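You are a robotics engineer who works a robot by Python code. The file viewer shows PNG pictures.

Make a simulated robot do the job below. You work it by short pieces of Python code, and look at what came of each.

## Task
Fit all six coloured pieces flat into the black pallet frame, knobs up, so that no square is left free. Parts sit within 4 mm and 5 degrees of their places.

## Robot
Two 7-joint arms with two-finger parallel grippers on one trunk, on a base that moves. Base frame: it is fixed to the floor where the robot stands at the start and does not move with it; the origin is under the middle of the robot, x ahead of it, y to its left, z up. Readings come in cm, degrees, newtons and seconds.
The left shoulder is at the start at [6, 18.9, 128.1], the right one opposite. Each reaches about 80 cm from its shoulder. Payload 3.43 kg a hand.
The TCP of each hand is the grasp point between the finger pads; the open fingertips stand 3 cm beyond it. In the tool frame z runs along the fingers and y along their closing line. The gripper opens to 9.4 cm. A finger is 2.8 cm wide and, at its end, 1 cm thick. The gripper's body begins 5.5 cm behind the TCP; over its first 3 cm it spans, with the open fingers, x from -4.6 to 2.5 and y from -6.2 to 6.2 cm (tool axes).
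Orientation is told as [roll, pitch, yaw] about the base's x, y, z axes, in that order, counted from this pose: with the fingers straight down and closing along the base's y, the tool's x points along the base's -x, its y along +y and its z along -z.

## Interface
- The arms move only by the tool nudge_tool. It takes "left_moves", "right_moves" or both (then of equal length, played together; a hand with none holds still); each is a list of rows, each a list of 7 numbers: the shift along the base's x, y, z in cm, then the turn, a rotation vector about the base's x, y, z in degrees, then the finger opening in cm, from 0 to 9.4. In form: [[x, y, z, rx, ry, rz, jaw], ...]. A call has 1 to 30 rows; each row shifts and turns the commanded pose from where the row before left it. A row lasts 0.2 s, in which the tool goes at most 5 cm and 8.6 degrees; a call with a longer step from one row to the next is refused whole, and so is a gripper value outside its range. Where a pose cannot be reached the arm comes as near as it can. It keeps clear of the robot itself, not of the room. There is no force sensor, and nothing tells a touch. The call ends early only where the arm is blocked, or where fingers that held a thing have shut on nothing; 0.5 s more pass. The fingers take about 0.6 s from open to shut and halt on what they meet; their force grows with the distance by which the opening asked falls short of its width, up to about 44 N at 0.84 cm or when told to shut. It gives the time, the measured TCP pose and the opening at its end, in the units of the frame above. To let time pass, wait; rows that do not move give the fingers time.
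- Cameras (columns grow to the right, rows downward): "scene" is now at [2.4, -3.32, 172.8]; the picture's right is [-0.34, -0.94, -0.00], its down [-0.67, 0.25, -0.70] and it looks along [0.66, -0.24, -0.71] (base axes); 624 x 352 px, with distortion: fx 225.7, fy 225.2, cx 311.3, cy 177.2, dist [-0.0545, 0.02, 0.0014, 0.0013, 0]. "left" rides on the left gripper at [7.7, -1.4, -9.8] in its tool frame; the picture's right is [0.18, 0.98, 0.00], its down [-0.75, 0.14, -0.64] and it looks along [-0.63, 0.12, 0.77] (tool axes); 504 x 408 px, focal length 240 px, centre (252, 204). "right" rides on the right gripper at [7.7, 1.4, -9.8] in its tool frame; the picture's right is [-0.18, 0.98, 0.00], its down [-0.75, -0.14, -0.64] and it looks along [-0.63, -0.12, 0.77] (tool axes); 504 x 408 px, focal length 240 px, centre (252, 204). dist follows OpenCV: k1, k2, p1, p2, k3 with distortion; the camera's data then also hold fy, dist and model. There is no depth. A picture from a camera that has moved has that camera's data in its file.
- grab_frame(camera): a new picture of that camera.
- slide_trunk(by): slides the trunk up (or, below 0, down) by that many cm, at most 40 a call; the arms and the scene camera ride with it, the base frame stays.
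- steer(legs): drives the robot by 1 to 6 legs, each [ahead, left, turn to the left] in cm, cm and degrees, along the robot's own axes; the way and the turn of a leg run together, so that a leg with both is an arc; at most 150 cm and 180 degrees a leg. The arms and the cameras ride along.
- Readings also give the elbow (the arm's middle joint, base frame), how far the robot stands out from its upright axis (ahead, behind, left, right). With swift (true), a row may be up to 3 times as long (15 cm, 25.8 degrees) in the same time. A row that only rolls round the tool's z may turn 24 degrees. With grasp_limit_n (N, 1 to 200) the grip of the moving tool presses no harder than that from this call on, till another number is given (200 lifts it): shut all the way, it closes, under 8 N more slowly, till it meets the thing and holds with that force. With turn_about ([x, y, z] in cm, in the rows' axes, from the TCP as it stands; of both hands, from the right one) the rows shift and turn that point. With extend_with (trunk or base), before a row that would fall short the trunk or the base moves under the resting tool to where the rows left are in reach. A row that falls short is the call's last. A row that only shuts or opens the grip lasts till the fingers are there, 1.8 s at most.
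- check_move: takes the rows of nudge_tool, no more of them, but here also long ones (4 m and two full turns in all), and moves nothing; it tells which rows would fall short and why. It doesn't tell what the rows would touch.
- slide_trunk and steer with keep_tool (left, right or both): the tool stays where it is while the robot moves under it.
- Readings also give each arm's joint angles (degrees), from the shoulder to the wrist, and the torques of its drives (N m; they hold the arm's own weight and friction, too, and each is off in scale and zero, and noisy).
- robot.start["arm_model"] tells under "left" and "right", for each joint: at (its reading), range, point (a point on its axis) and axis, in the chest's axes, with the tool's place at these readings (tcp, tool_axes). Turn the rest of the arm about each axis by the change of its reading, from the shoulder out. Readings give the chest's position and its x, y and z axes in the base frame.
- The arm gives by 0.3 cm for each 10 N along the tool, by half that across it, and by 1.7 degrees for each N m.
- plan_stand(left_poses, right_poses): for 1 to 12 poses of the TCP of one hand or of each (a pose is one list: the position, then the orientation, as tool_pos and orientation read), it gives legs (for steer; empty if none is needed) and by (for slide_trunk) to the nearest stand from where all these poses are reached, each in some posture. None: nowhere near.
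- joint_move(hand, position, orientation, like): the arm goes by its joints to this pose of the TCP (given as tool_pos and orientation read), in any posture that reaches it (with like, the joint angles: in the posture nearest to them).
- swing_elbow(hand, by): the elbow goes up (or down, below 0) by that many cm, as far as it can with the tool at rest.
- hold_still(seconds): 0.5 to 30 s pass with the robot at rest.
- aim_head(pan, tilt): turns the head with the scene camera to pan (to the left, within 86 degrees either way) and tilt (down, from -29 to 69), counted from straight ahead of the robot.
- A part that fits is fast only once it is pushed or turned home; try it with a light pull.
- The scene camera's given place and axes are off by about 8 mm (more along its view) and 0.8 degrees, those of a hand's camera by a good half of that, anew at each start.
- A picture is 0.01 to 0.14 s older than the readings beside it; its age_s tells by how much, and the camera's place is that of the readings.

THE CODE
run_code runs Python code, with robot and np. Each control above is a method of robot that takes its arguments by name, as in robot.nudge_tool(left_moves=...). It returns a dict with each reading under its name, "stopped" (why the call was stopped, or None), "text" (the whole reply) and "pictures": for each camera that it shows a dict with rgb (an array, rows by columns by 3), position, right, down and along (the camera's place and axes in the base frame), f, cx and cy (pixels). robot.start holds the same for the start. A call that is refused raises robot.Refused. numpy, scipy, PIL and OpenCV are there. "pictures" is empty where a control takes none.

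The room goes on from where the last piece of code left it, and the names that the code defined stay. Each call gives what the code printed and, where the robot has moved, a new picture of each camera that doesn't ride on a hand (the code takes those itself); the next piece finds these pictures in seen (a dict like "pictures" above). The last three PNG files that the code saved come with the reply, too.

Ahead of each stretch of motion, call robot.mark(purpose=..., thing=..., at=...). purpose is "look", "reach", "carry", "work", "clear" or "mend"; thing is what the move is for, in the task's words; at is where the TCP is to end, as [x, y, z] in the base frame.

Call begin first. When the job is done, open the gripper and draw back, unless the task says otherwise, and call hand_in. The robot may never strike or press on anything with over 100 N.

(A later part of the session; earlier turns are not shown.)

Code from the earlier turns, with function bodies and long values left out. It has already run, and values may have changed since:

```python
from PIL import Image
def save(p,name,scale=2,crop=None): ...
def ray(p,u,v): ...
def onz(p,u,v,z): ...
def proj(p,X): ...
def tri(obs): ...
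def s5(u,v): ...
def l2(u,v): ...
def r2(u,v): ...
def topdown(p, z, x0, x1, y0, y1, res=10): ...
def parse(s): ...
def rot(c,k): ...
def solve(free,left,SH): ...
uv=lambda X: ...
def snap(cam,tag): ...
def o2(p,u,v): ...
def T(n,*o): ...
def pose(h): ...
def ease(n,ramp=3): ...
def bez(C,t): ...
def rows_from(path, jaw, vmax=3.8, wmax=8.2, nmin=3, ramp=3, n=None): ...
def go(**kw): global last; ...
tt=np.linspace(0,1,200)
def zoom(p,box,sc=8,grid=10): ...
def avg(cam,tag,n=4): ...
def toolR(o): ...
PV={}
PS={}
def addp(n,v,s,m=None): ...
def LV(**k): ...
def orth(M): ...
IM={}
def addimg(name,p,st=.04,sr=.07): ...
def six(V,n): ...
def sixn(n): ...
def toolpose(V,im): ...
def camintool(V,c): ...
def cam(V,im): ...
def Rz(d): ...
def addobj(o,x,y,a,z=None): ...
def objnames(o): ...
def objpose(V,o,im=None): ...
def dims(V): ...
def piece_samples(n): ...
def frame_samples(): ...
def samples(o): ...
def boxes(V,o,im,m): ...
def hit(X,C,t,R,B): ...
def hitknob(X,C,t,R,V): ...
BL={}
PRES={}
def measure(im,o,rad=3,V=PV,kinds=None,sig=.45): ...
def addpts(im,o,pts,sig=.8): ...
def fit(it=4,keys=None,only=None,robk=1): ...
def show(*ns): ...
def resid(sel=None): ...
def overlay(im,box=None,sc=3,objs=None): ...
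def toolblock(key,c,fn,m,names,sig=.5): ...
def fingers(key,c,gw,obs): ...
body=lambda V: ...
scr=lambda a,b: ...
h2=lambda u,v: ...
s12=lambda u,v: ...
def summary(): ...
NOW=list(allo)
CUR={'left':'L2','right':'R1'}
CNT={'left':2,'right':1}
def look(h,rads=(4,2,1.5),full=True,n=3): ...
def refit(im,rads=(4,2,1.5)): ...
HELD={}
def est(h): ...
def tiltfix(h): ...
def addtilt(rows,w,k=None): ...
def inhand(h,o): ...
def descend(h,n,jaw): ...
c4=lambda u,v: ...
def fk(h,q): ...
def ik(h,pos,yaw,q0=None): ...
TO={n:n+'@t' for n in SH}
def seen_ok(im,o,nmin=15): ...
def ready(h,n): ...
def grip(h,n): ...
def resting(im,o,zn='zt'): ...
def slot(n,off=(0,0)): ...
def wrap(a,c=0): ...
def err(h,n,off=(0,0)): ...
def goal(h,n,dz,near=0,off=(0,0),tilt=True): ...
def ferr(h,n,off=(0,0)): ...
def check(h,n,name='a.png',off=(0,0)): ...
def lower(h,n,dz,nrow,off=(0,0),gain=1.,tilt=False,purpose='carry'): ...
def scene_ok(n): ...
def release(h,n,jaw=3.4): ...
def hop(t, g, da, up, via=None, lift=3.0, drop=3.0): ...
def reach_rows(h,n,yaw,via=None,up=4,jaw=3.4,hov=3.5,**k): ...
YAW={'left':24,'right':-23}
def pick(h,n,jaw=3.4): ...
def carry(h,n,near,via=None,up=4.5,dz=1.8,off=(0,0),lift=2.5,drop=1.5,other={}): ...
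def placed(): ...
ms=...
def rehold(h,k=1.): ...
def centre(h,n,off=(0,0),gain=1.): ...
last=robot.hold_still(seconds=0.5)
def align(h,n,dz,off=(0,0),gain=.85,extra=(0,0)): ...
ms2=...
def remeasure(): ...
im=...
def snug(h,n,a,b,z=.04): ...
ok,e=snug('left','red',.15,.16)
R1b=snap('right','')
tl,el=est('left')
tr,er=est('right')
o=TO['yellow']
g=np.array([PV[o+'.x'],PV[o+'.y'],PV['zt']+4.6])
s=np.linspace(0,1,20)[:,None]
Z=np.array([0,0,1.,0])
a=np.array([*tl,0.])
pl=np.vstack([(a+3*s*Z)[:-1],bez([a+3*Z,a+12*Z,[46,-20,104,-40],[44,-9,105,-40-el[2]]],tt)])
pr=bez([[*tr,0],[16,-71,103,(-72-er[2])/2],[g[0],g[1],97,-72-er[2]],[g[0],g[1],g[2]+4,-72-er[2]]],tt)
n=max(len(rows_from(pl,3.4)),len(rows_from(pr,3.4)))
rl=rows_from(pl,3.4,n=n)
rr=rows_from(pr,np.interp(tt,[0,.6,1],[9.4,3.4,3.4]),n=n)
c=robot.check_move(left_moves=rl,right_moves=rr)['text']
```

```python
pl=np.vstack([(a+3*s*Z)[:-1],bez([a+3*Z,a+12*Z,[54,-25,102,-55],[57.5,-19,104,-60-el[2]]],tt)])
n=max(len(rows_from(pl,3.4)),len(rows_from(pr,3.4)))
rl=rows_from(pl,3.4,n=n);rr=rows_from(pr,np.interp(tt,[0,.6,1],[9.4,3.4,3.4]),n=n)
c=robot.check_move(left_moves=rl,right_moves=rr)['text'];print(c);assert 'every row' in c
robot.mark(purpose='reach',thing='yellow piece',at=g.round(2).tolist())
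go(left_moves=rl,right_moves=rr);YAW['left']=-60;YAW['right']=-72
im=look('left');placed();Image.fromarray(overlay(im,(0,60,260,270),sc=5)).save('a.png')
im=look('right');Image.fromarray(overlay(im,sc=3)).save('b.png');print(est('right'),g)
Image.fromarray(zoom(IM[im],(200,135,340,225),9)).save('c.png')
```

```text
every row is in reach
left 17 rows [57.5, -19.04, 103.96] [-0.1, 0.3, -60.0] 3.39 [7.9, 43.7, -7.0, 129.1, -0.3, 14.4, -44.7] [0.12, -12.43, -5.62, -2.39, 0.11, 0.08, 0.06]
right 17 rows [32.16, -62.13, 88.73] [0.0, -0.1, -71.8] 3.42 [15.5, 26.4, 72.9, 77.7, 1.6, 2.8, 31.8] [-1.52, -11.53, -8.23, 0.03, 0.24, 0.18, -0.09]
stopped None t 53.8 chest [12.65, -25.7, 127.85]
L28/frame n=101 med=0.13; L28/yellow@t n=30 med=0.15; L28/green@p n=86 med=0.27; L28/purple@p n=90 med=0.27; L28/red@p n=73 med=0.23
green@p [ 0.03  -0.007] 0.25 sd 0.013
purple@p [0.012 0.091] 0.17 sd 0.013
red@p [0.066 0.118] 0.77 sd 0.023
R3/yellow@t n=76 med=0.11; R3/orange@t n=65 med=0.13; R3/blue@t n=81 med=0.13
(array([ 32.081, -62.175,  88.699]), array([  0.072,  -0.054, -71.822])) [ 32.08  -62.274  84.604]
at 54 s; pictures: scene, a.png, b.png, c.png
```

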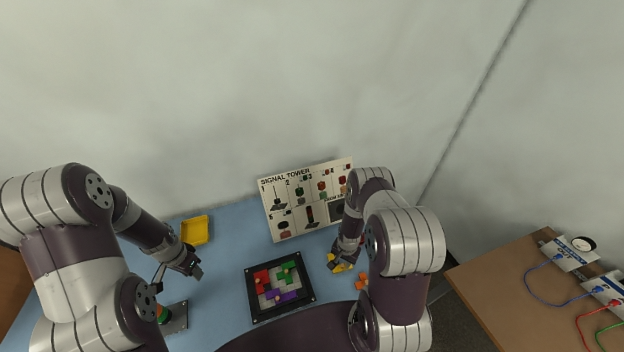

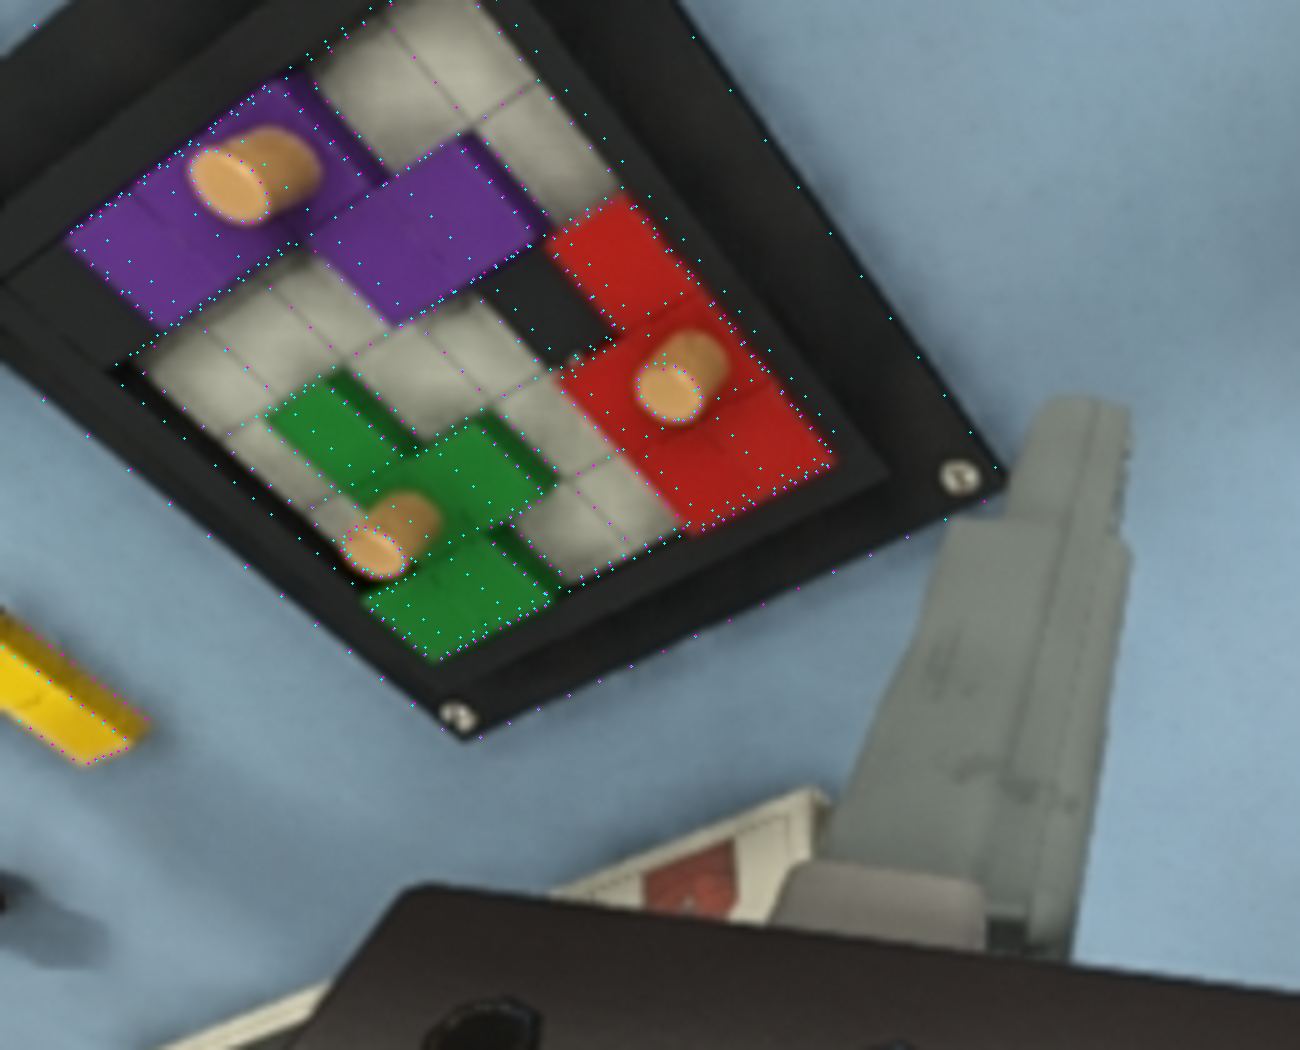

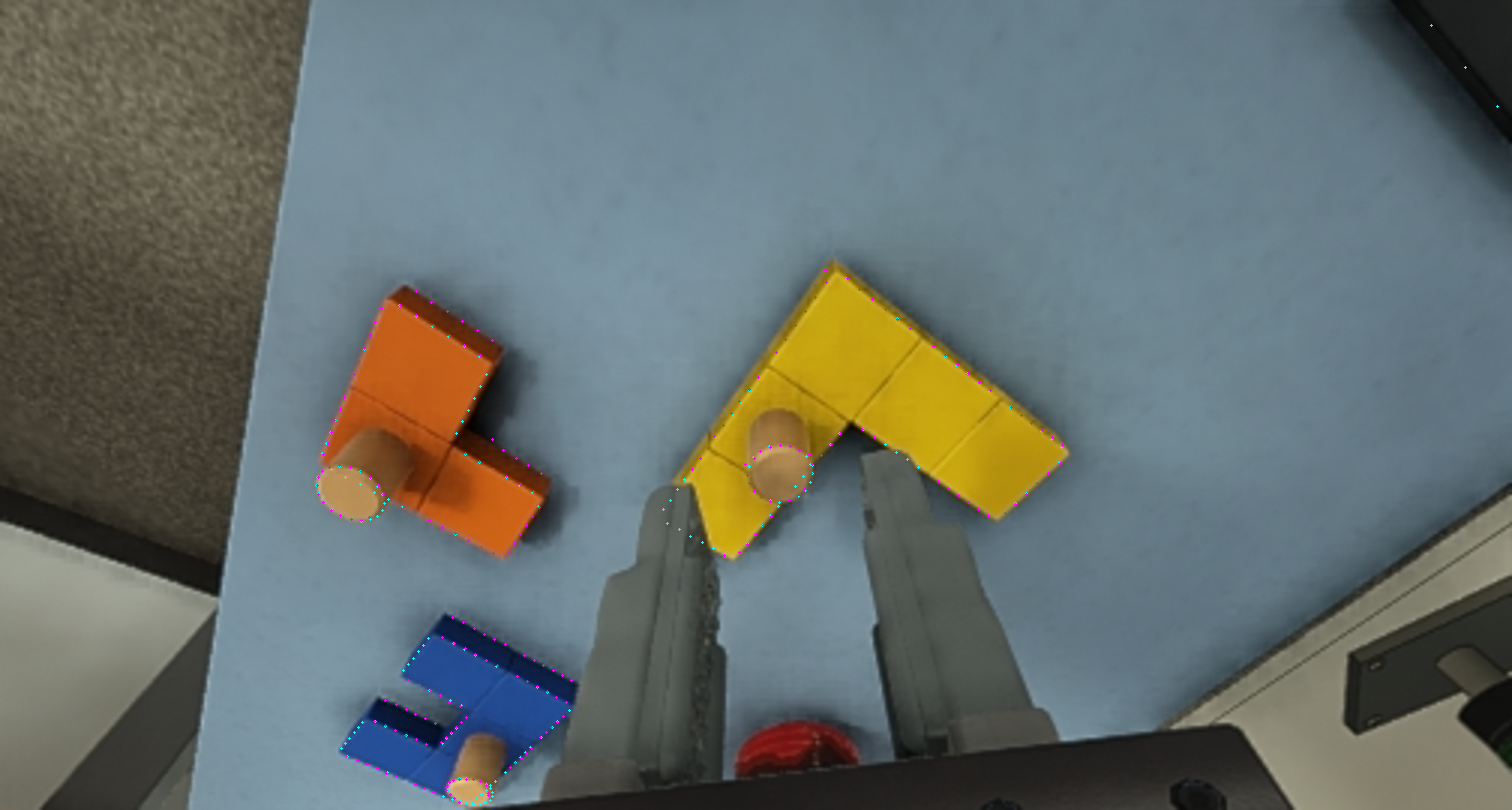

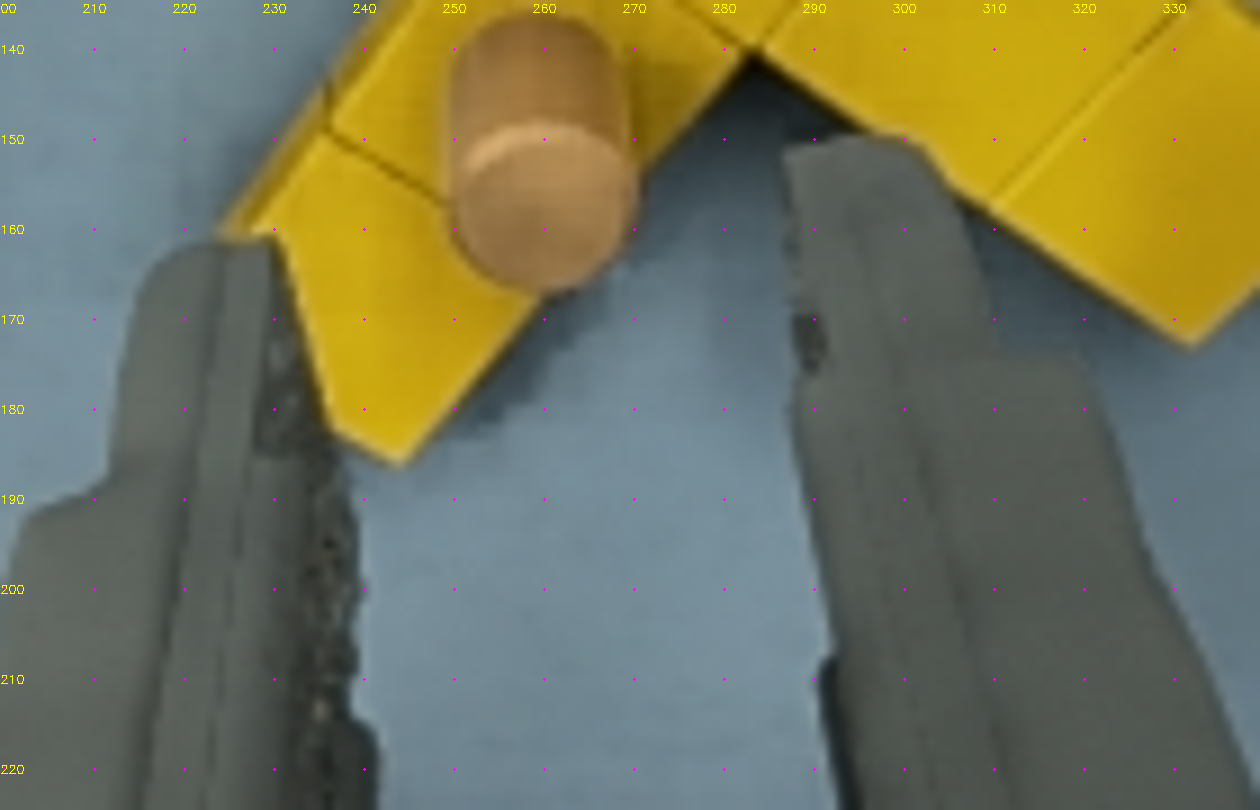

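```python
fingers('R34','right',3.42,[(1,-1,(230.3,160.6)),(1,1,(286.3,151.0))]);fit(2)
_rehold=rehold
def rehold(h,k=.4):
    _rehold(h,k);BL[('link',HELD[h])]['rob']=5
def pick(h,n,jaw=3.4,relook=True):
    im=look(h) if relook else CUR[h]
    if not seen_ok(im,TO[n],25): print('NOT SEEN');Image.fromarray(overlay(im,sc=2)).save('c.png');return False
    t,e=est(h);o=TO[n];g=np.array([PV[o+'.x'],PV[o+'.y'],PV['zt']+4.6]);d=g-t;print('est',t,e,'goal',g)
    d[:2]-=np.clip(d[:2]*.5,-.08,.08)
    fz=np.diff(ease(4,2));fx=[.5,.5,0,0]
    go(**{h+'_moves':[[float(x) for x in (d[0]*a,d[1]*a,d[2]*b,0,0,0,jaw)] for a,b in zip(fx,fz)]})
    if not ready(h,n): print('NOT READY');return False
    grip(h,n);PS[HELD[h]+'.rx']=.2;resting(CUR[h],HELD[h]);fit(2);show(*objnames(HELD[h]))
    return 1.2<last[h+'_grip_width']<1.7 and seen_ok(CUR[h],HELD[h])
if pick('right','yellow',relook=False):
    ok,e=carry('right','yellow',94,dz=2.0,up=4.5,lift=3,drop=1.8);placed();summary()
```

```text
est [ 32.081 -62.174  88.699] [  0.072  -0.054 -71.821] goal [ 32.068 -62.311  84.6  ]
right 4 rows [32.05, -62.03, 84.54] [0.0, 0.0, -71.8] 3.42 [15.5, 32.4, 80.9, 62.7, 1.2, 3.9, 32.3] [-1.41, -12.61, -7.58, 0.17, 0.35, 0.14, -0.16]
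stopped None t 55.0 chest [12.63, -25.68, 127.88]
R4/yellow@t n=84 med=0.33; R4/orange@t n=67 med=0.12; R4/blue@t n=37 med=0.09
est [ 32.003 -62.104  84.491] [  0.008  -0.006 -71.792] piece in hand (array([ 0.212, -0.008, -4.497]), np.float64(44.788446233779055), array([-0.008,  0.006]))
right 1 rows [31.96, -62.18, 84.63] [-0.1, 0.3, -71.8] 1.47 [15.6, 32.4, 80.6, 62.9, 0.8, 4.2, 32.6] [-1.21, -12.03, -7.39, -0.05, 0.31, 0.18, -0.09]
stopped None t 56.4 chest [12.65, -25.7, 127.89]
R5/orange@t n=67 med=0.15; R5/blue@t n=41 med=0.13; R5/yellow@h n=66 med=0.15
yellow@h.x=0.200(0.053)  yellow@h.y=-0.000(0.020)  yellow@h.a=44.756(0.329)  yellow@h.z=-4.559(0.058)  yellow@h.rx=0.018(0.322)  yellow@h.ry=-0.290(0.515)
est [ 31.984 -62.2    84.595] [ -0.063   0.229 -71.835]
yellow@h.x=0.212(0.033)  yellow@h.y=0.003(0.018)  yellow@h.a=44.773(0.283)  yellow@h.z=-4.574(0.041)  yellow@h.rx=0.036(0.155)  yellow@h.ry=-0.252(0.259)
every row is in reach goal [ 41.232 -45.755  87.377] 22.352956665933533 16
right 16 rows [41.12, -45.57, 87.42] [0.1, 0.3, 22.3] 1.47 [-22.2, 29.3, 77.1, 62.7, 0.0, 11.1, -23.0] [-1.31, -13.3, -8.31, -0.39, 0.27, 0.21, -0.06]
stopped None t 60.1 chest [12.68, -25.64, 127.99]
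R6/frame n=45 med=0.16; R6/green@p n=19 med=0.09; R6/purple@p n=63 med=0.13; R6/red@p n=34 med=0.08; R6/yellow@h6 n=55 med=0.20
est [ 41.23  -45.615  87.46 ] [ 0.111  0.322 22.324]
to go (frame axes) [ 0.071 -0.141 -2.086] -0.02 [-0.114 -0.104]
yellow@h6.x=0.214(0.030)  yellow@h6.y=0.015(0.015)  yellow@h6.a=44.821(0.222)  yellow@h6.z=-4.572(0.041)  yellow@h6.rx=0.034(0.128)  yellow@h6.ry=-0.269(0.271)
green@p [ 0.031 -0.009] 0.27 sd 0.011
purple@p [0.009 0.093] 0.16 sd 0.012
red@p [0.063 0.133] 0.45 sd 0.02
left.t0=-0.206(0.018)  left.t1=0.064(0.011)  left.t2=0.183(0.038)  left.r0=0.467(0.026)  left.r1=-0.224(0.039)  left.r2=-0.171(0.034)  left.f=0.001(0.001)
right.t0=1.009(0.024)  right.t1=-0.557(0.012)  right.t2=-0.660(0.040)  right.r0=-0.161(0.039)  right.r1=-0.320(0.052)  right.r2=-0.326(0.053)  right.f=-0.003(0.002)
p=2.801(0.003)  g=0.054(0.005)  h=1.113(0.009)  kr=0.795(0.003)  kh=2.130(0.007)  cw=-0.009(0.011)  hw=0.831(0.036)  gb=-0.006(0.016)  PA=10.486(0.016)  PB=12.005(0.019)  SA=9.390(0.053)  SB=10.912(0.049)  sz=0.065(0.079)  pz=-0.086(0.022)
zt=80.013(0.036)  zf=80.800(0.036)  frame.x=44.129(0.010)  frame.y=-39.227(0.010)  frame.a=-22.879(0.038)
at 60 s; pictures: scene, b.png, a.png
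```

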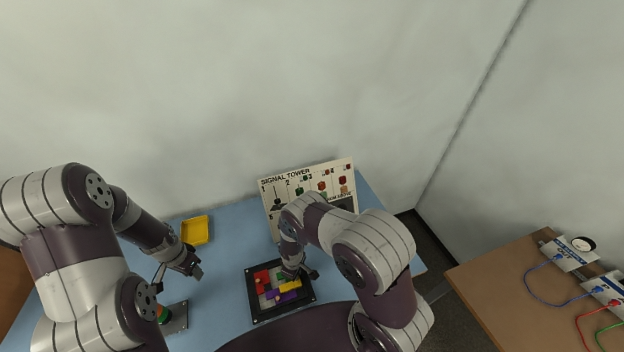

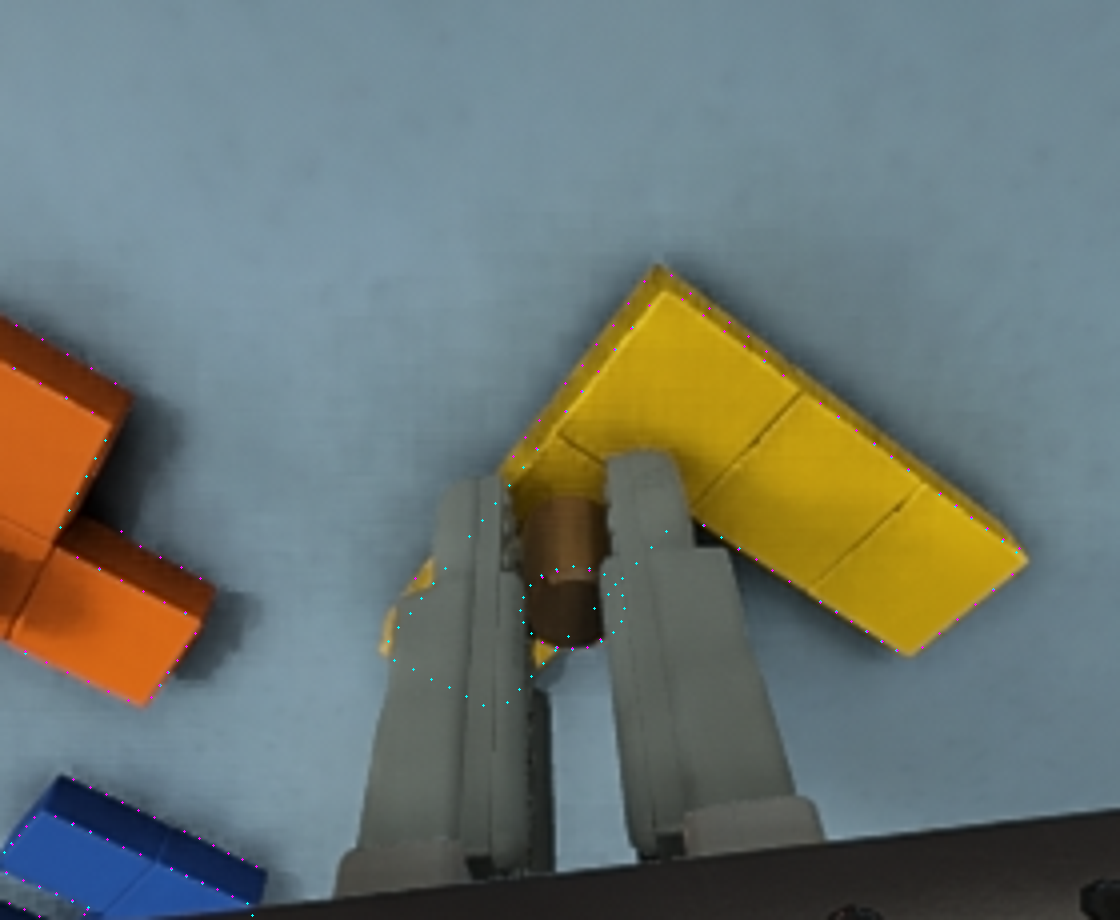

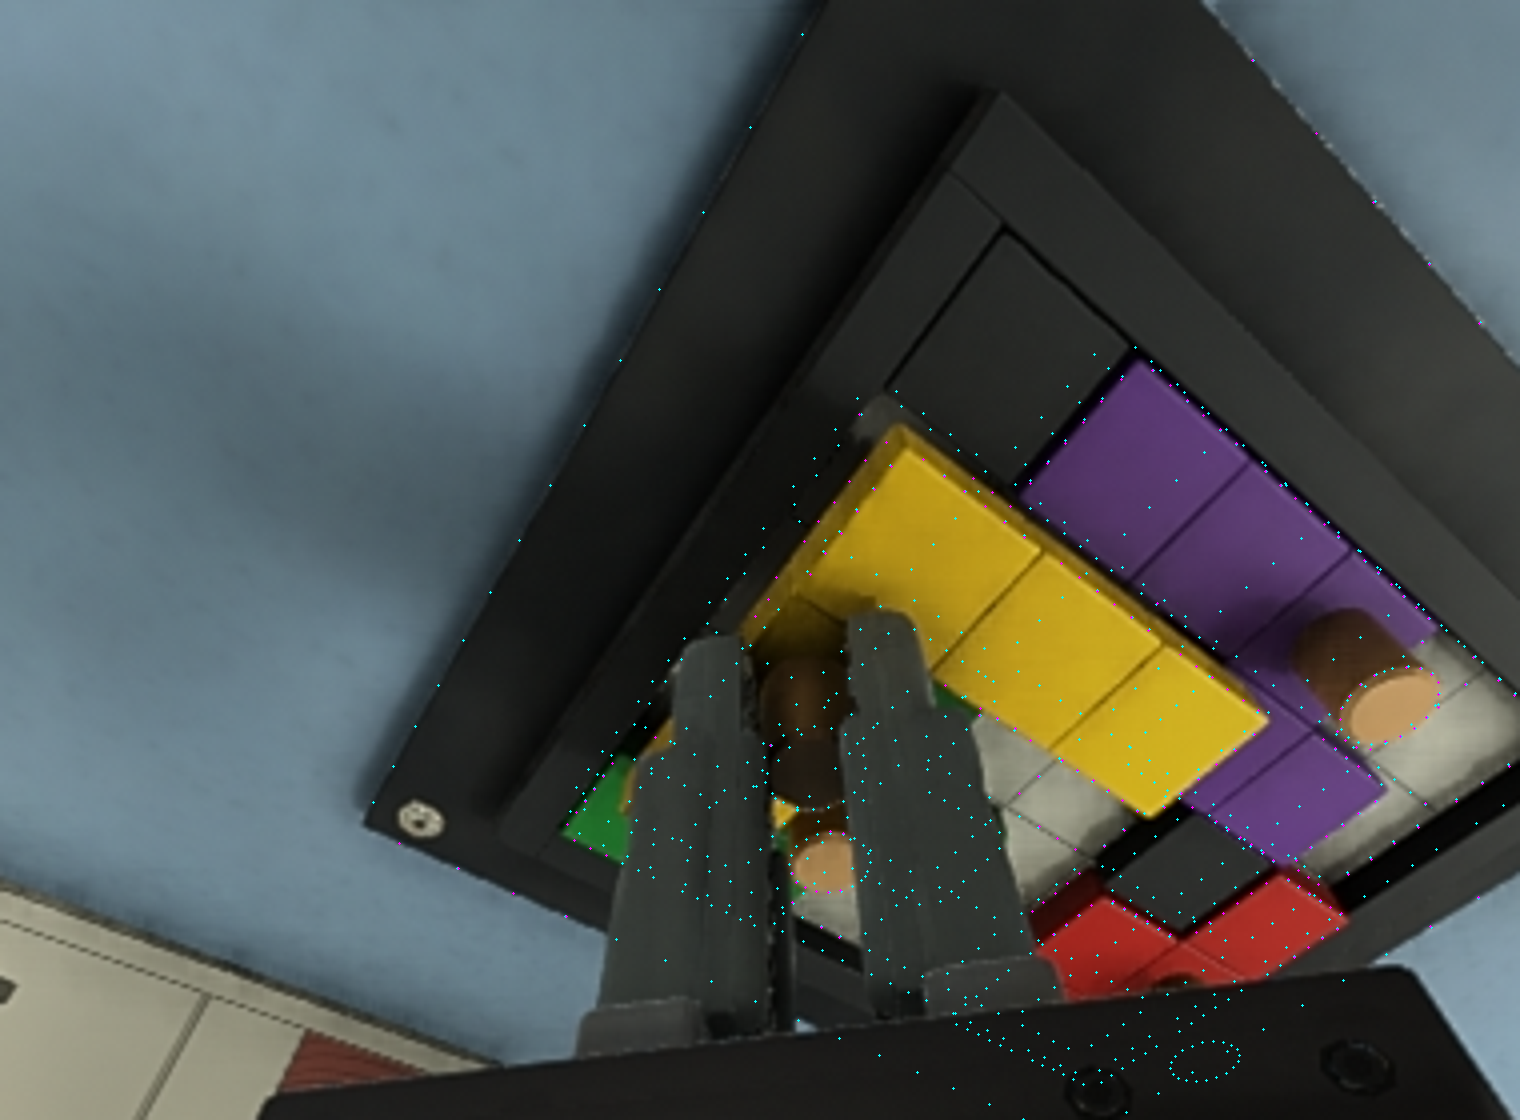

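```python
def seat(h,n,off=(0,0),gain=.6):
    t,_=est(h);g,da,w=goal(h,n,.05,0,off,False);d=g-t;print('seat',d,da)
    go(**{h+'_moves':[[float(d[0]*gain),float(d[1]*gain),-.08,0,0,float(da*gain),0.]]+[[0,0,float((d[2]+.08)*f),0,0,0,0.] for f in (.17,.33,.35,.15)]})
    return check(h,n,'b.png',off)
off=(.02,0)
lower('right','yellow',1.35,3,off=off,gain=.6)
ok,e=check('right','yellow',off=off)
if ok and np.abs(e[0][:2]).max()<.065 and abs(e[1])<.4:
    ok,e=seat('right','yellow',off)
placed()
```

```text
goal [ 41.259 -45.78   86.724] 22.310047808894254
right 3 rows [41.44, -45.72, 86.7] [0.1, 0.3, 22.2] 1.47 [-21.8, 31.3, 76.8, 61.3, 0.0, 10.8, -23.3] [-1.26, -12.92, -8.67, -0.54, 0.31, 0.22, -0.15]
stopped None t 61.0 chest [12.68, -25.64, 127.98]
R7/frame n=42 med=0.16; R7/green@p n=20 med=0.12; R7/purple@p n=72 med=0.13; R7/red@p n=30 med=0.13; R7/yellow@h7 n=54 med=0.19
est [ 41.346 -45.799  86.706] [ 0.114  0.277 22.26 ]
to go (frame axes) [-0.08  -0.021 -1.344] -0.06 [-0.144 -0.049]
yellow@h7.x=0.209(0.028)  yellow@h7.y=0.021(0.013)  yellow@h7.a=44.918(0.195)  yellow@h7.z=-4.566(0.040)  yellow@h7.rx=0.037(0.117)  yellow@h7.ry=-0.287(0.278)
green@p [ 0.032 -0.01 ] 0.29 sd 0.011
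purple@p [0.01  0.092] 0.18 sd 0.011
red@p [0.064 0.132] 0.36 sd 0.019
at 61 s; pictures: scene, a.png
```

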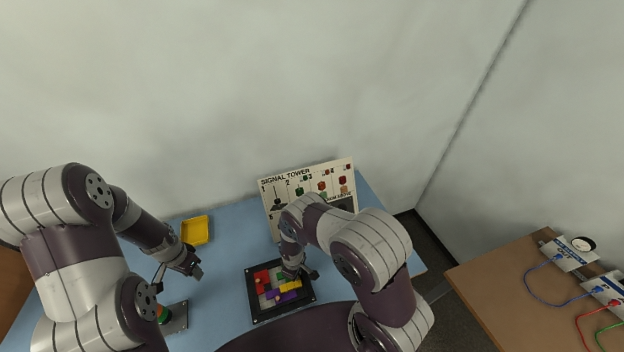

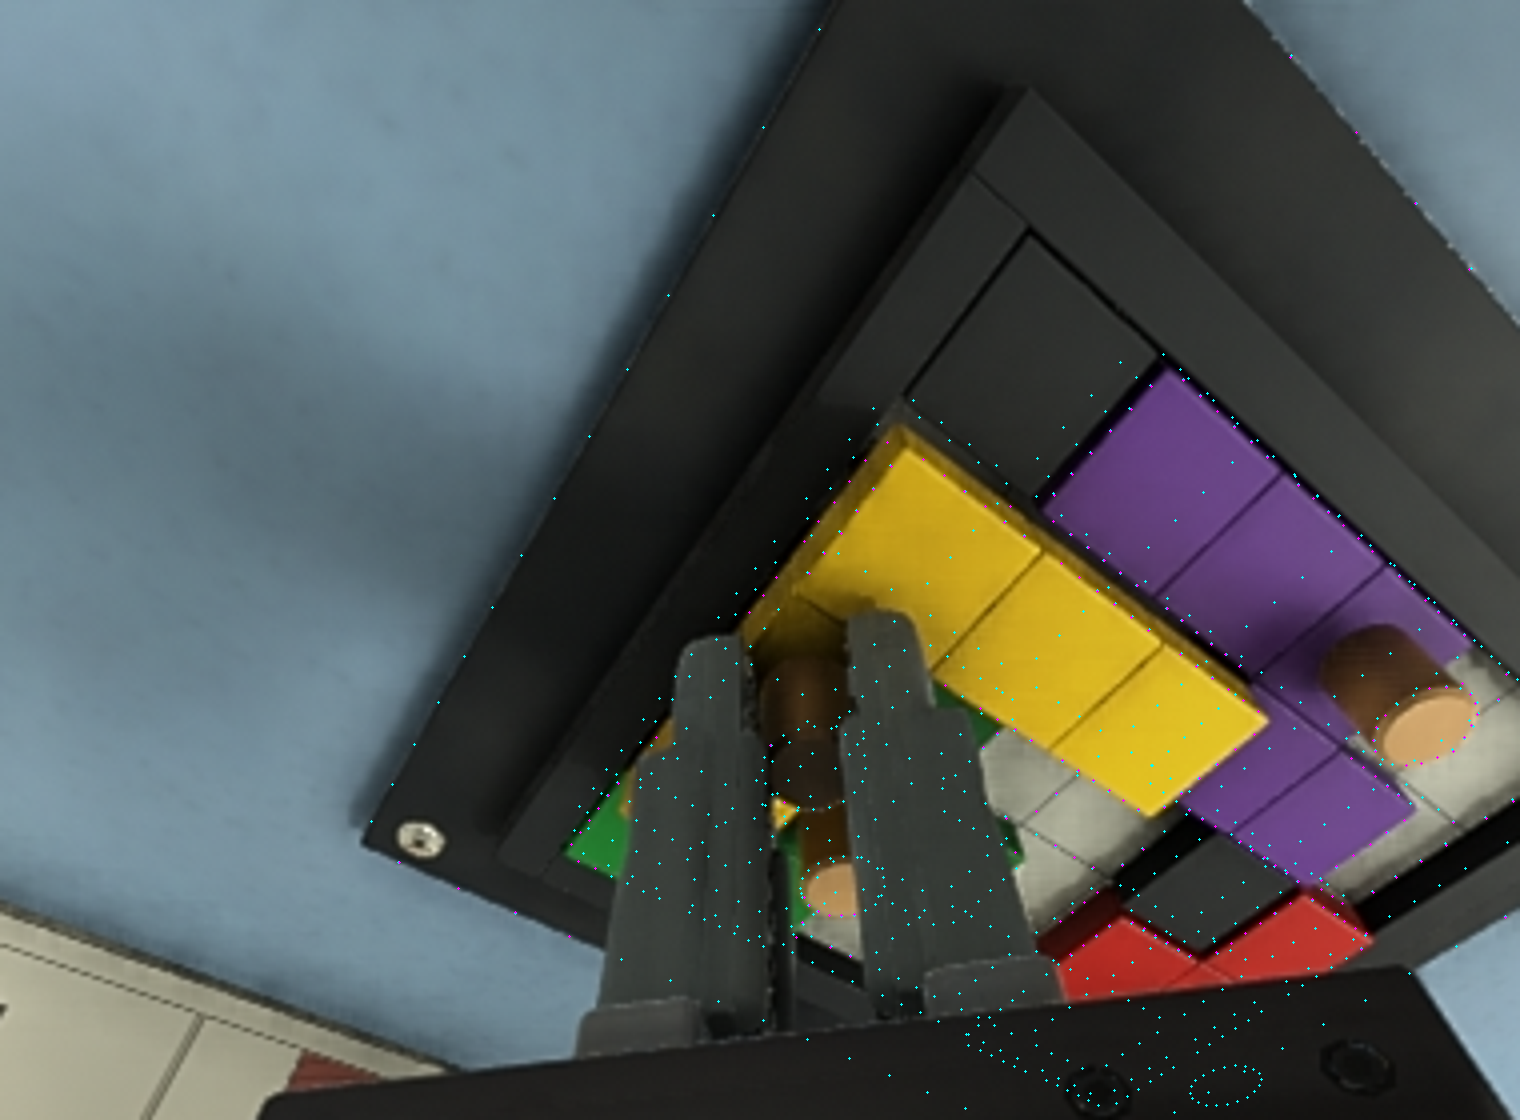

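```python
ok,e=seat('right','yellow',off,gain=.9);placed()
```

```text
seat [-0.082  0.012 -1.294] -0.05978329388062775
right 5 rows [41.16, -45.85, 85.35] [0.2, 0.3, 22.2] 1.47 [-21.7, 34.5, 76.5, 59.3, 0.1, 9.9, -23.5] [-1.25, -13.35, -7.8, -0.42, 0.25, 0.19, -0.11]
stopped None t 62.8 chest [12.7, -25.64, 127.98]
R8/frame n=39 med=0.17; R8/green@p n=26 med=0.17; R8/purple@p n=70 med=0.17; R8/red@p n=15 med=0.13; R8/yellow@h8 n=48 med=0.22
est [ 41.237 -45.832  85.369] [ 0.192  0.256 22.258]
to go (frame axes) [ 0.011  0.044 -0.009] -0.05 [-0.322  0.095]
yellow@h8.x=0.209(0.028)  yellow@h8.y=0.020(0.013)  yellow@h8.a=44.916(0.181)  yellow@h8.z=-4.567(0.040)  yellow@h8.rx=0.070(0.112)  yellow@h8.ry=-0.466(0.276)
green@p [ 0.033 -0.009] 0.31 sd 0.011
purple@p [0.01  0.091] 0.19 sd 0.011
red@p [0.065 0.131] 0.3 sd 0.019
at 63 s; pictures: scene, b.png
```

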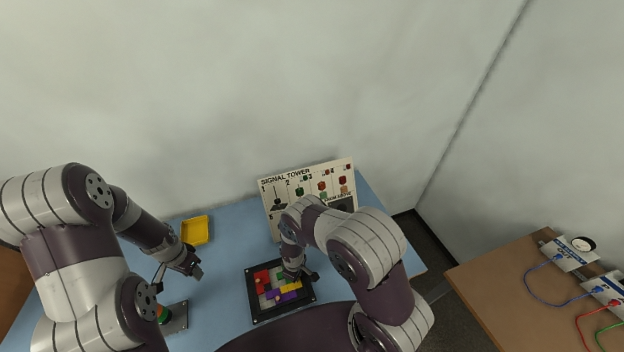

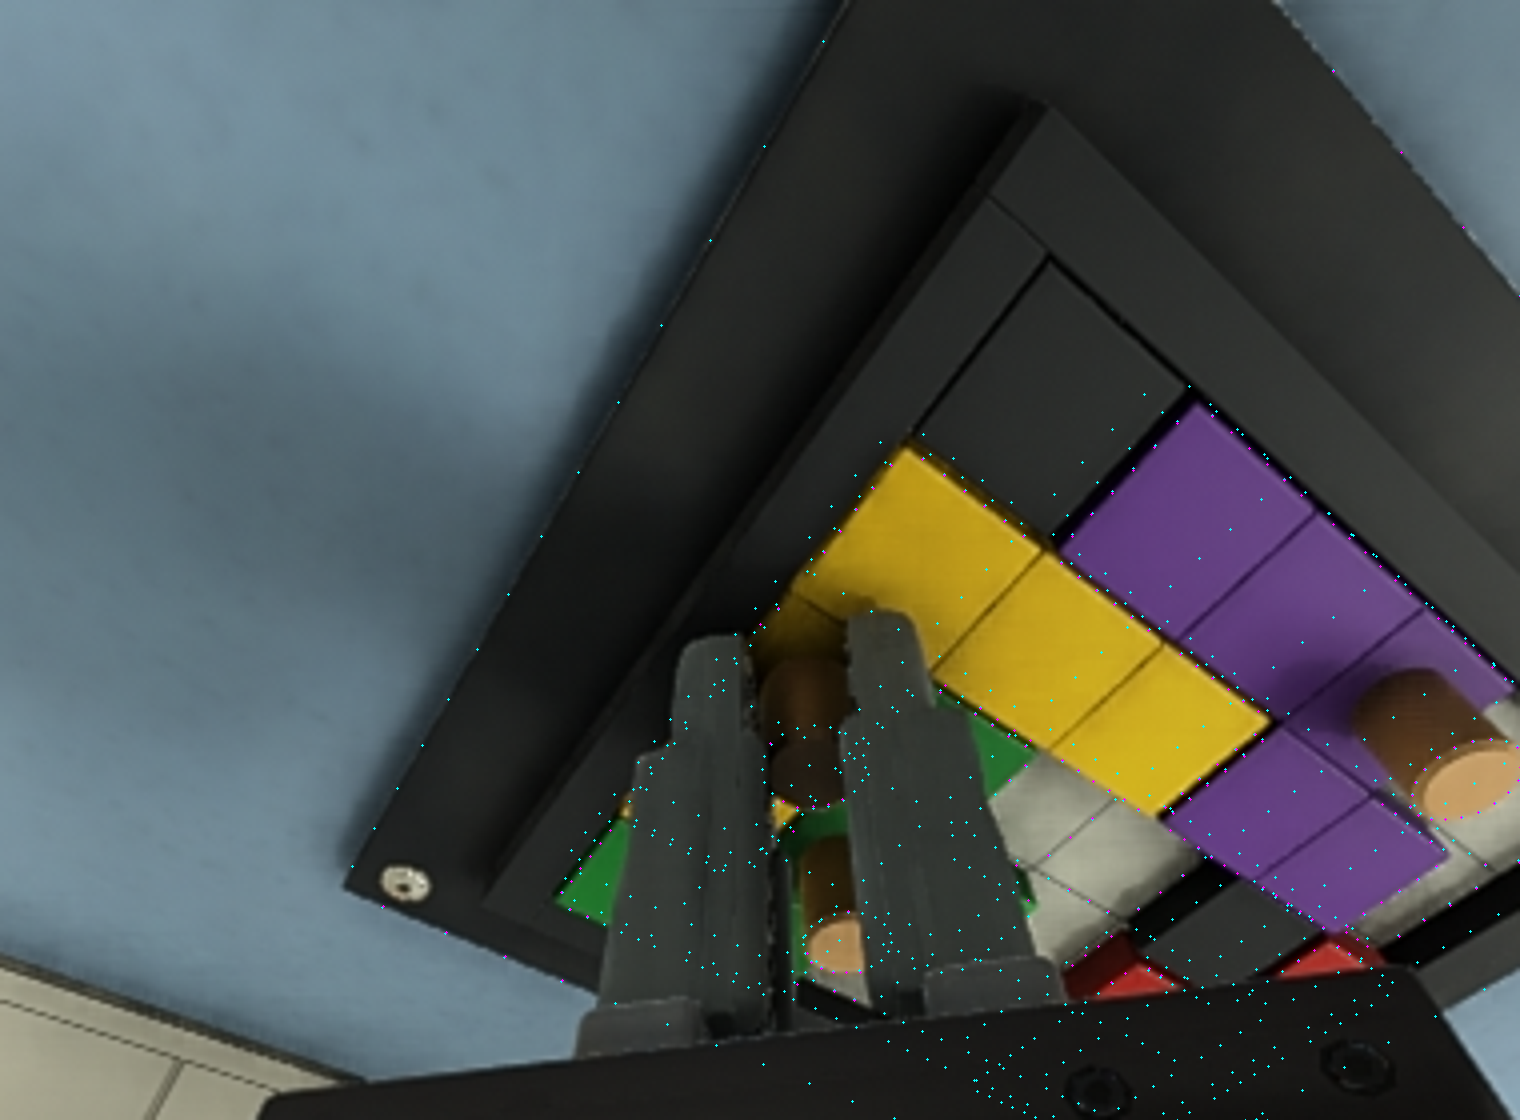

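```python
rows,g=reach_rows('right','orange',84.)
print(np.cumsum(np.array(rows)[:,[0,1,2,5]],0)[:5])
release('right','yellow')
robot.mark(purpose='reach',thing='orange piece',at=g.round(2).tolist())
go(right_moves=rows)
off=(0,.06)
if pick('right','orange'):
    ok,e=carry('right','orange',-84,dz=2.0,up=4.5,lift=3,drop=2.3,off=off,via=(36,-49));placed()
```

```text
every row is in reach
[[ 0.     0.     0.635  0.   ]
 [ 0.     0.     2.33   0.   ]
 [-1.052 -0.984  4.352  3.283]
 [-3.293 -3.078  5.16  10.27 ]
 [-5.594 -5.229  5.569 17.447]]
right 1 rows [41.19, -45.9, 85.31] [0.2, 0.3, 22.2] 3.38 [-21.6, 34.7, 76.4, 59.2, 0.1, 9.9, -23.6] [-1.63, -13.18, -8.01, -0.19, 0.26, 0.16, -0.09]
stopped None t 63.5 chest [12.69, -25.65, 127.98]
right 13 rows [21.52, -64.31, 88.02] [-0.2, 0.0, 83.7] 3.38 [37.9, 23.8, 78.6, 83.7, -2.0, -6.3, -142.5] [-1.5, -11.01, -6.59, 0.67, 0.31, 0.15, -0.12]
stopped None t 67.2 chest [12.56, -25.67, 128.19]
R9/orange@t n=67 med=0.18; R9/blue@t n=14 med=0.09
est [ 21.48  -64.326  88.043] [-0.214  0.006 83.704] goal [ 21.456 -64.333  84.614]
right 4 rows [21.35, -64.43, 84.55] [-0.1, 0.0, 83.7] 3.38 [38.2, 32.5, 79.1, 76.3, -1.8, -8.0, -143.0] [-1.71, -11.59, -5.31, 0.94, 0.4, 0.08, -0.14]
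stopped None t 68.3 chest [12.56, -25.68, 128.19]
R10/orange@t n=57 med=0.14; R10/blue@t n=14 med=0.09
est [ 21.382 -64.348  84.584] [-0.167  0.001 83.691] piece in hand (array([ 0.013, -0.06 , -4.576]), np.float64(-112.69525866678518), array([ 0.167, -0.001]))
right 1 rows [21.35, -64.43, 84.58] [-0.1, -0.1, 83.6] 1.45 [38.1, 32.5, 79.0, 76.3, -1.3, -7.7, -143.4] [-1.38, -10.31, -5.72, 0.28, 0.4, 0.07, -0.14]
stopped None t 69.6 chest [12.56, -25.67, 128.19]
R11/blue@t n=14 med=0.07; R11/orange@h n=41 med=0.13
orange@h.x=-0.018(0.039)  orange@h.y=0.004(0.016)  orange@h.a=-112.785(0.327)  orange@h.z=-4.606(0.054)  orange@h.rx=0.105(0.345)  orange@h.ry=-0.130(0.414)
est [ 21.387 -64.358  84.56 ] [-0.099 -0.121 83.637]
orange@h.x=-0.045(0.029)  orange@h.y=0.012(0.014)  orange@h.a=-112.777(0.314)  orange@h.z=-4.577(0.042)  orange@h.rx=0.040(0.163)  orange@h.ry=0.023(0.246)
every row is in reach goal [ 41.757 -30.55   87.367] -0.09631681780425083 18
right 18 rows [41.94, -30.32, 87.52] [0.0, 0.2, 0.3] 1.45 [-48.3, 70.2, 1.2, 108.7, 36.7, -0.1, -11.4] [-1.17, -16.83, -7.59, 0.14, 0.28, 0.24, -0.12]
stopped None t 73.8 chest [12.72, -25.42, 128.0]
R12/frame n=55 med=0.17; R12/green@p n=94 med=0.21; R12/purple@p n=70 med=0.19; R12/red@p n=19 med=0.15; R12/yellow@p n=79 med=0.16; R12/orange@h12 n=41 med=0.21
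est [ 41.93  -30.378  87.499] [-0.092  0.185  0.172]
to go (frame axes) [-0.089 -0.212 -2.12 ] -0.4 [ 0.083 -0.061]
orange@h12.x=-0.034(0.026)  orange@h12.y=0.007(0.012)  orange@h12.a=-112.648(0.234)  orange@h12.z=-4.585(0.041)  orange@h12.rx=0.009(0.132)  orange@h12.ry=-0.124(0.244)
green@p [ 0.034 -0.011] 0.31 sd 0.01
purple@p [0.012 0.09 ] 0.22 sd 0.01
red@p [0.073 0.114] -0.12 sd 0.018
yellow@p [ 0.019 -0.073] 0.05 sd 0.022
at 74 s; pictures: scene, b.png, a.png
```

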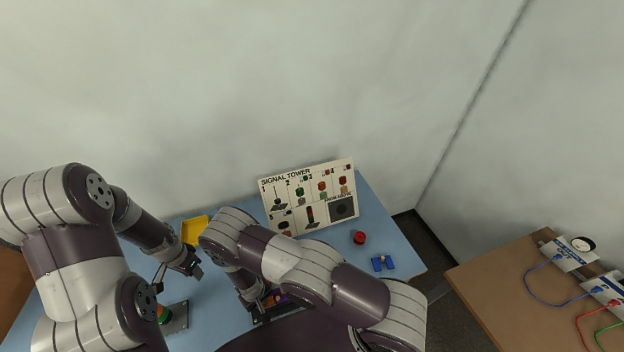

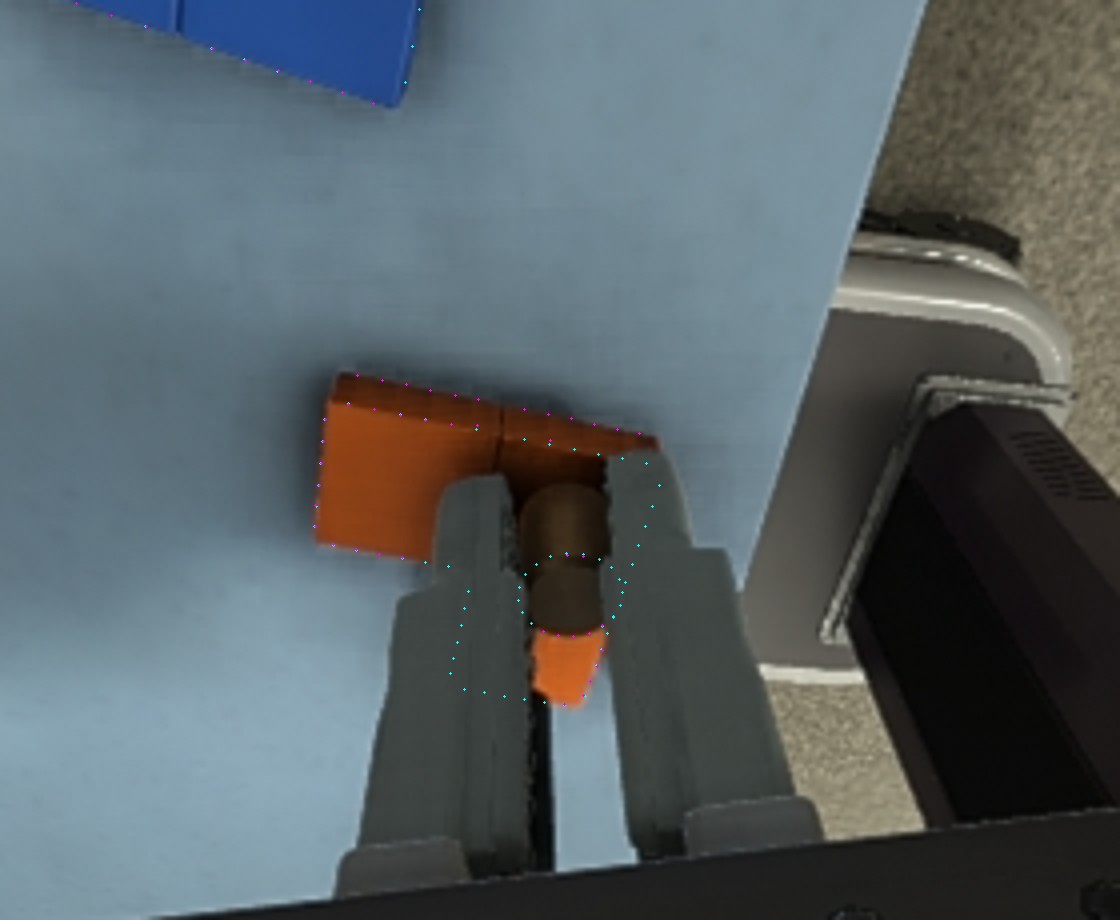

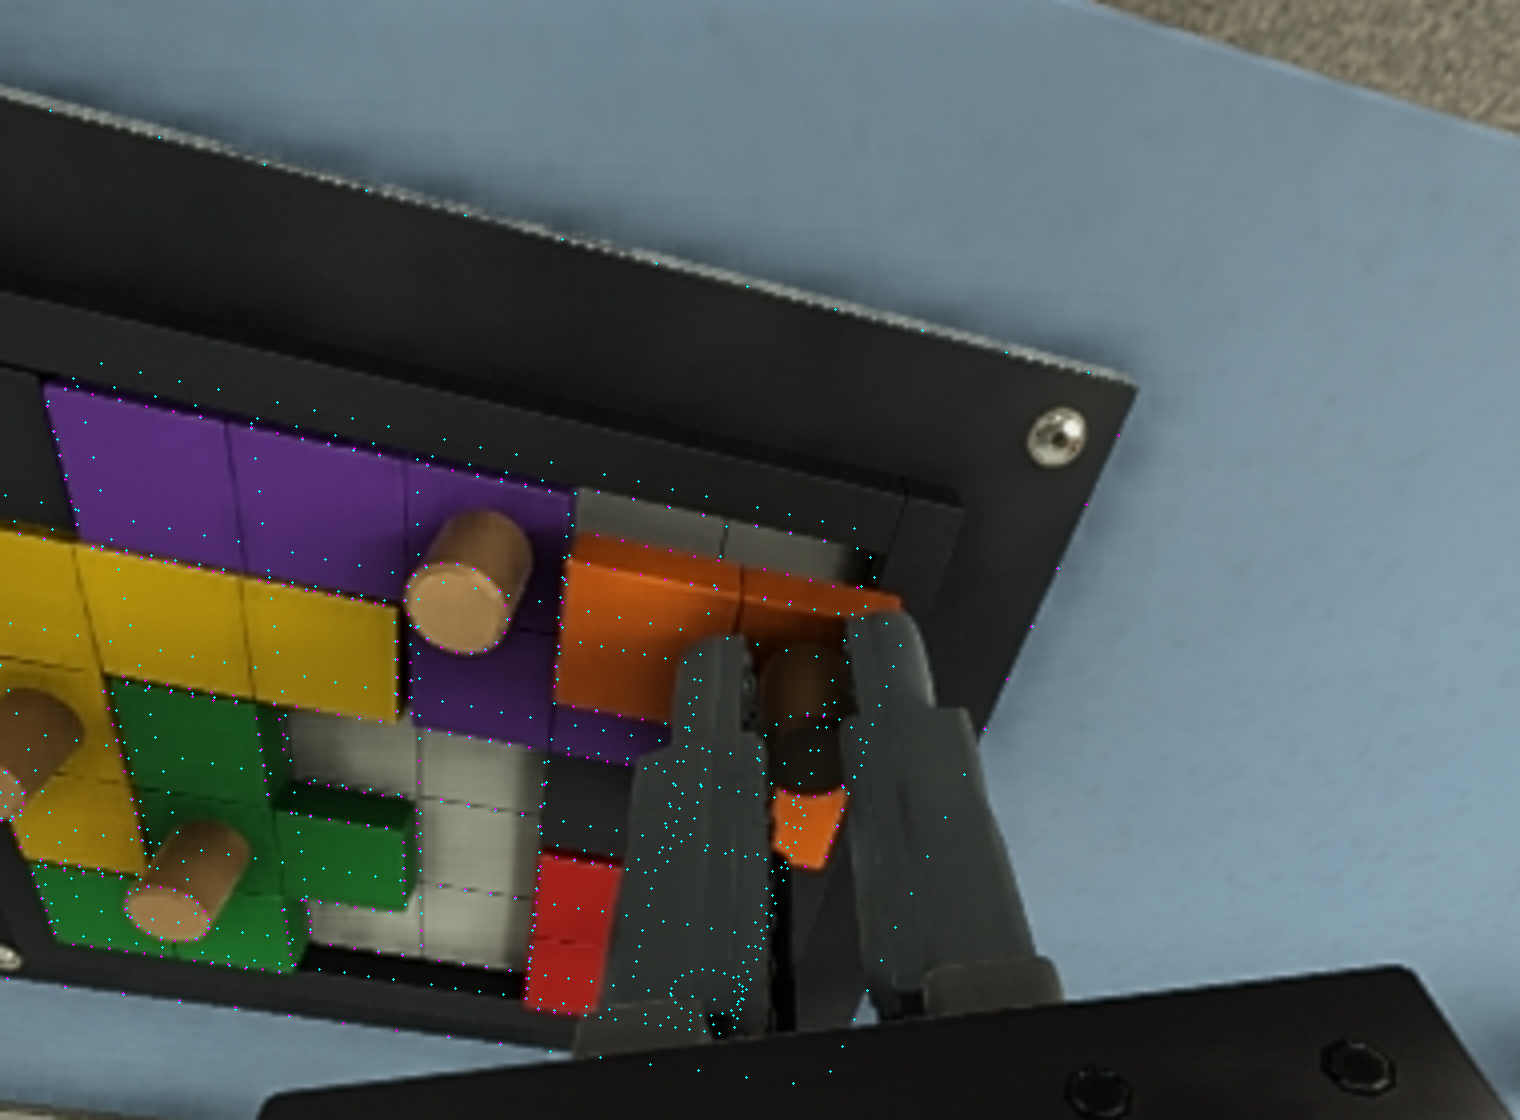

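```python
lower('right','orange',1.3,3,off=off,gain=.8)
ok,e=check('right','orange',off=off)
if ok and abs(e[0][0])<.085 and abs(e[0][1])<.06 and abs(e[1])<.5:
    ok,e=seat('right','orange',off,gain=.8)
placed()
```

```text
goal [ 41.766 -30.539  86.679] -0.14521781582163926
right 3 rows [41.82, -30.43, 86.8] [-0.3, 0.3, -0.3] 1.45 [-48.3, 69.3, 5.7, 105.5, 36.7, -0.1, -10.9] [-1.34, -16.46, -8.21, 0.37, 0.31, 0.19, -0.13]
stopped None t 74.9 chest [12.72, -25.43, 128.0]
R13/frame n=46 med=0.13; R13/green@p n=92 med=0.26; R13/purple@p n=69 med=0.22; R13/red@p n=19 med=0.13; R13/yellow@p n=73 med=0.15; R13/orange@h13 n=41 med=0.23
est [ 41.771 -30.48   86.755] [-0.248  0.307 -0.346]
to go (frame axes) [ 0.012 -0.043 -1.363] 0.06 [ 0.25  -0.047]
orange@h13.x=-0.022(0.024)  orange@h13.y=0.005(0.011)  orange@h13.a=-112.585(0.206)  orange@h13.z=-4.594(0.040)  orange@h13.rx=-0.003(0.120)  orange@h13.ry=-0.261(0.242)
seat [-0.005 -0.044 -1.313] 0.05662387619463516
right 5 rows [41.78, -30.78, 85.44] [-0.3, 0.2, -0.3] 1.45 [-48.0, 67.7, 13.2, 99.3, 36.3, -0.1, -10.8] [-1.0, -16.4, -8.58, 0.22, 0.26, 0.05, -0.16]
stopped None t 76.7 chest [12.7, -25.42, 128.0]
R14/frame n=40 med=0.18; R14/green@p n=88 med=0.24; R14/purple@p n=65 med=0.37; R14/red@p n=19 med=0.10; R14/yellow@p n=68 med=0.22; R14/orange@h14 n=19 med=0.08
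est [ 41.787 -30.651  85.438] [-0.205  0.129 -0.343]
to go (frame axes) [-0.074  0.099 -0.038] 0.02 [0.207 0.139]
orange@h14.x=-0.028(0.025)  orange@h14.y=0.005(0.011)  orange@h14.a=-112.542(0.206)  orange@h14.z=-4.598(0.039)  orange@h14.rx=-0.001(0.116)  orange@h14.ry=-0.269(0.246)
green@p [ 0.034 -0.014] 0.31 sd 0.01
purple@p [0.016 0.085] 0.29 sd 0.01
red@p [0.079 0.11 ] -0.18 sd 0.017
yellow@p [ 0.019 -0.075] -0.01 sd 0.015
at 77 s; pictures: scene, a.png, b.png
```

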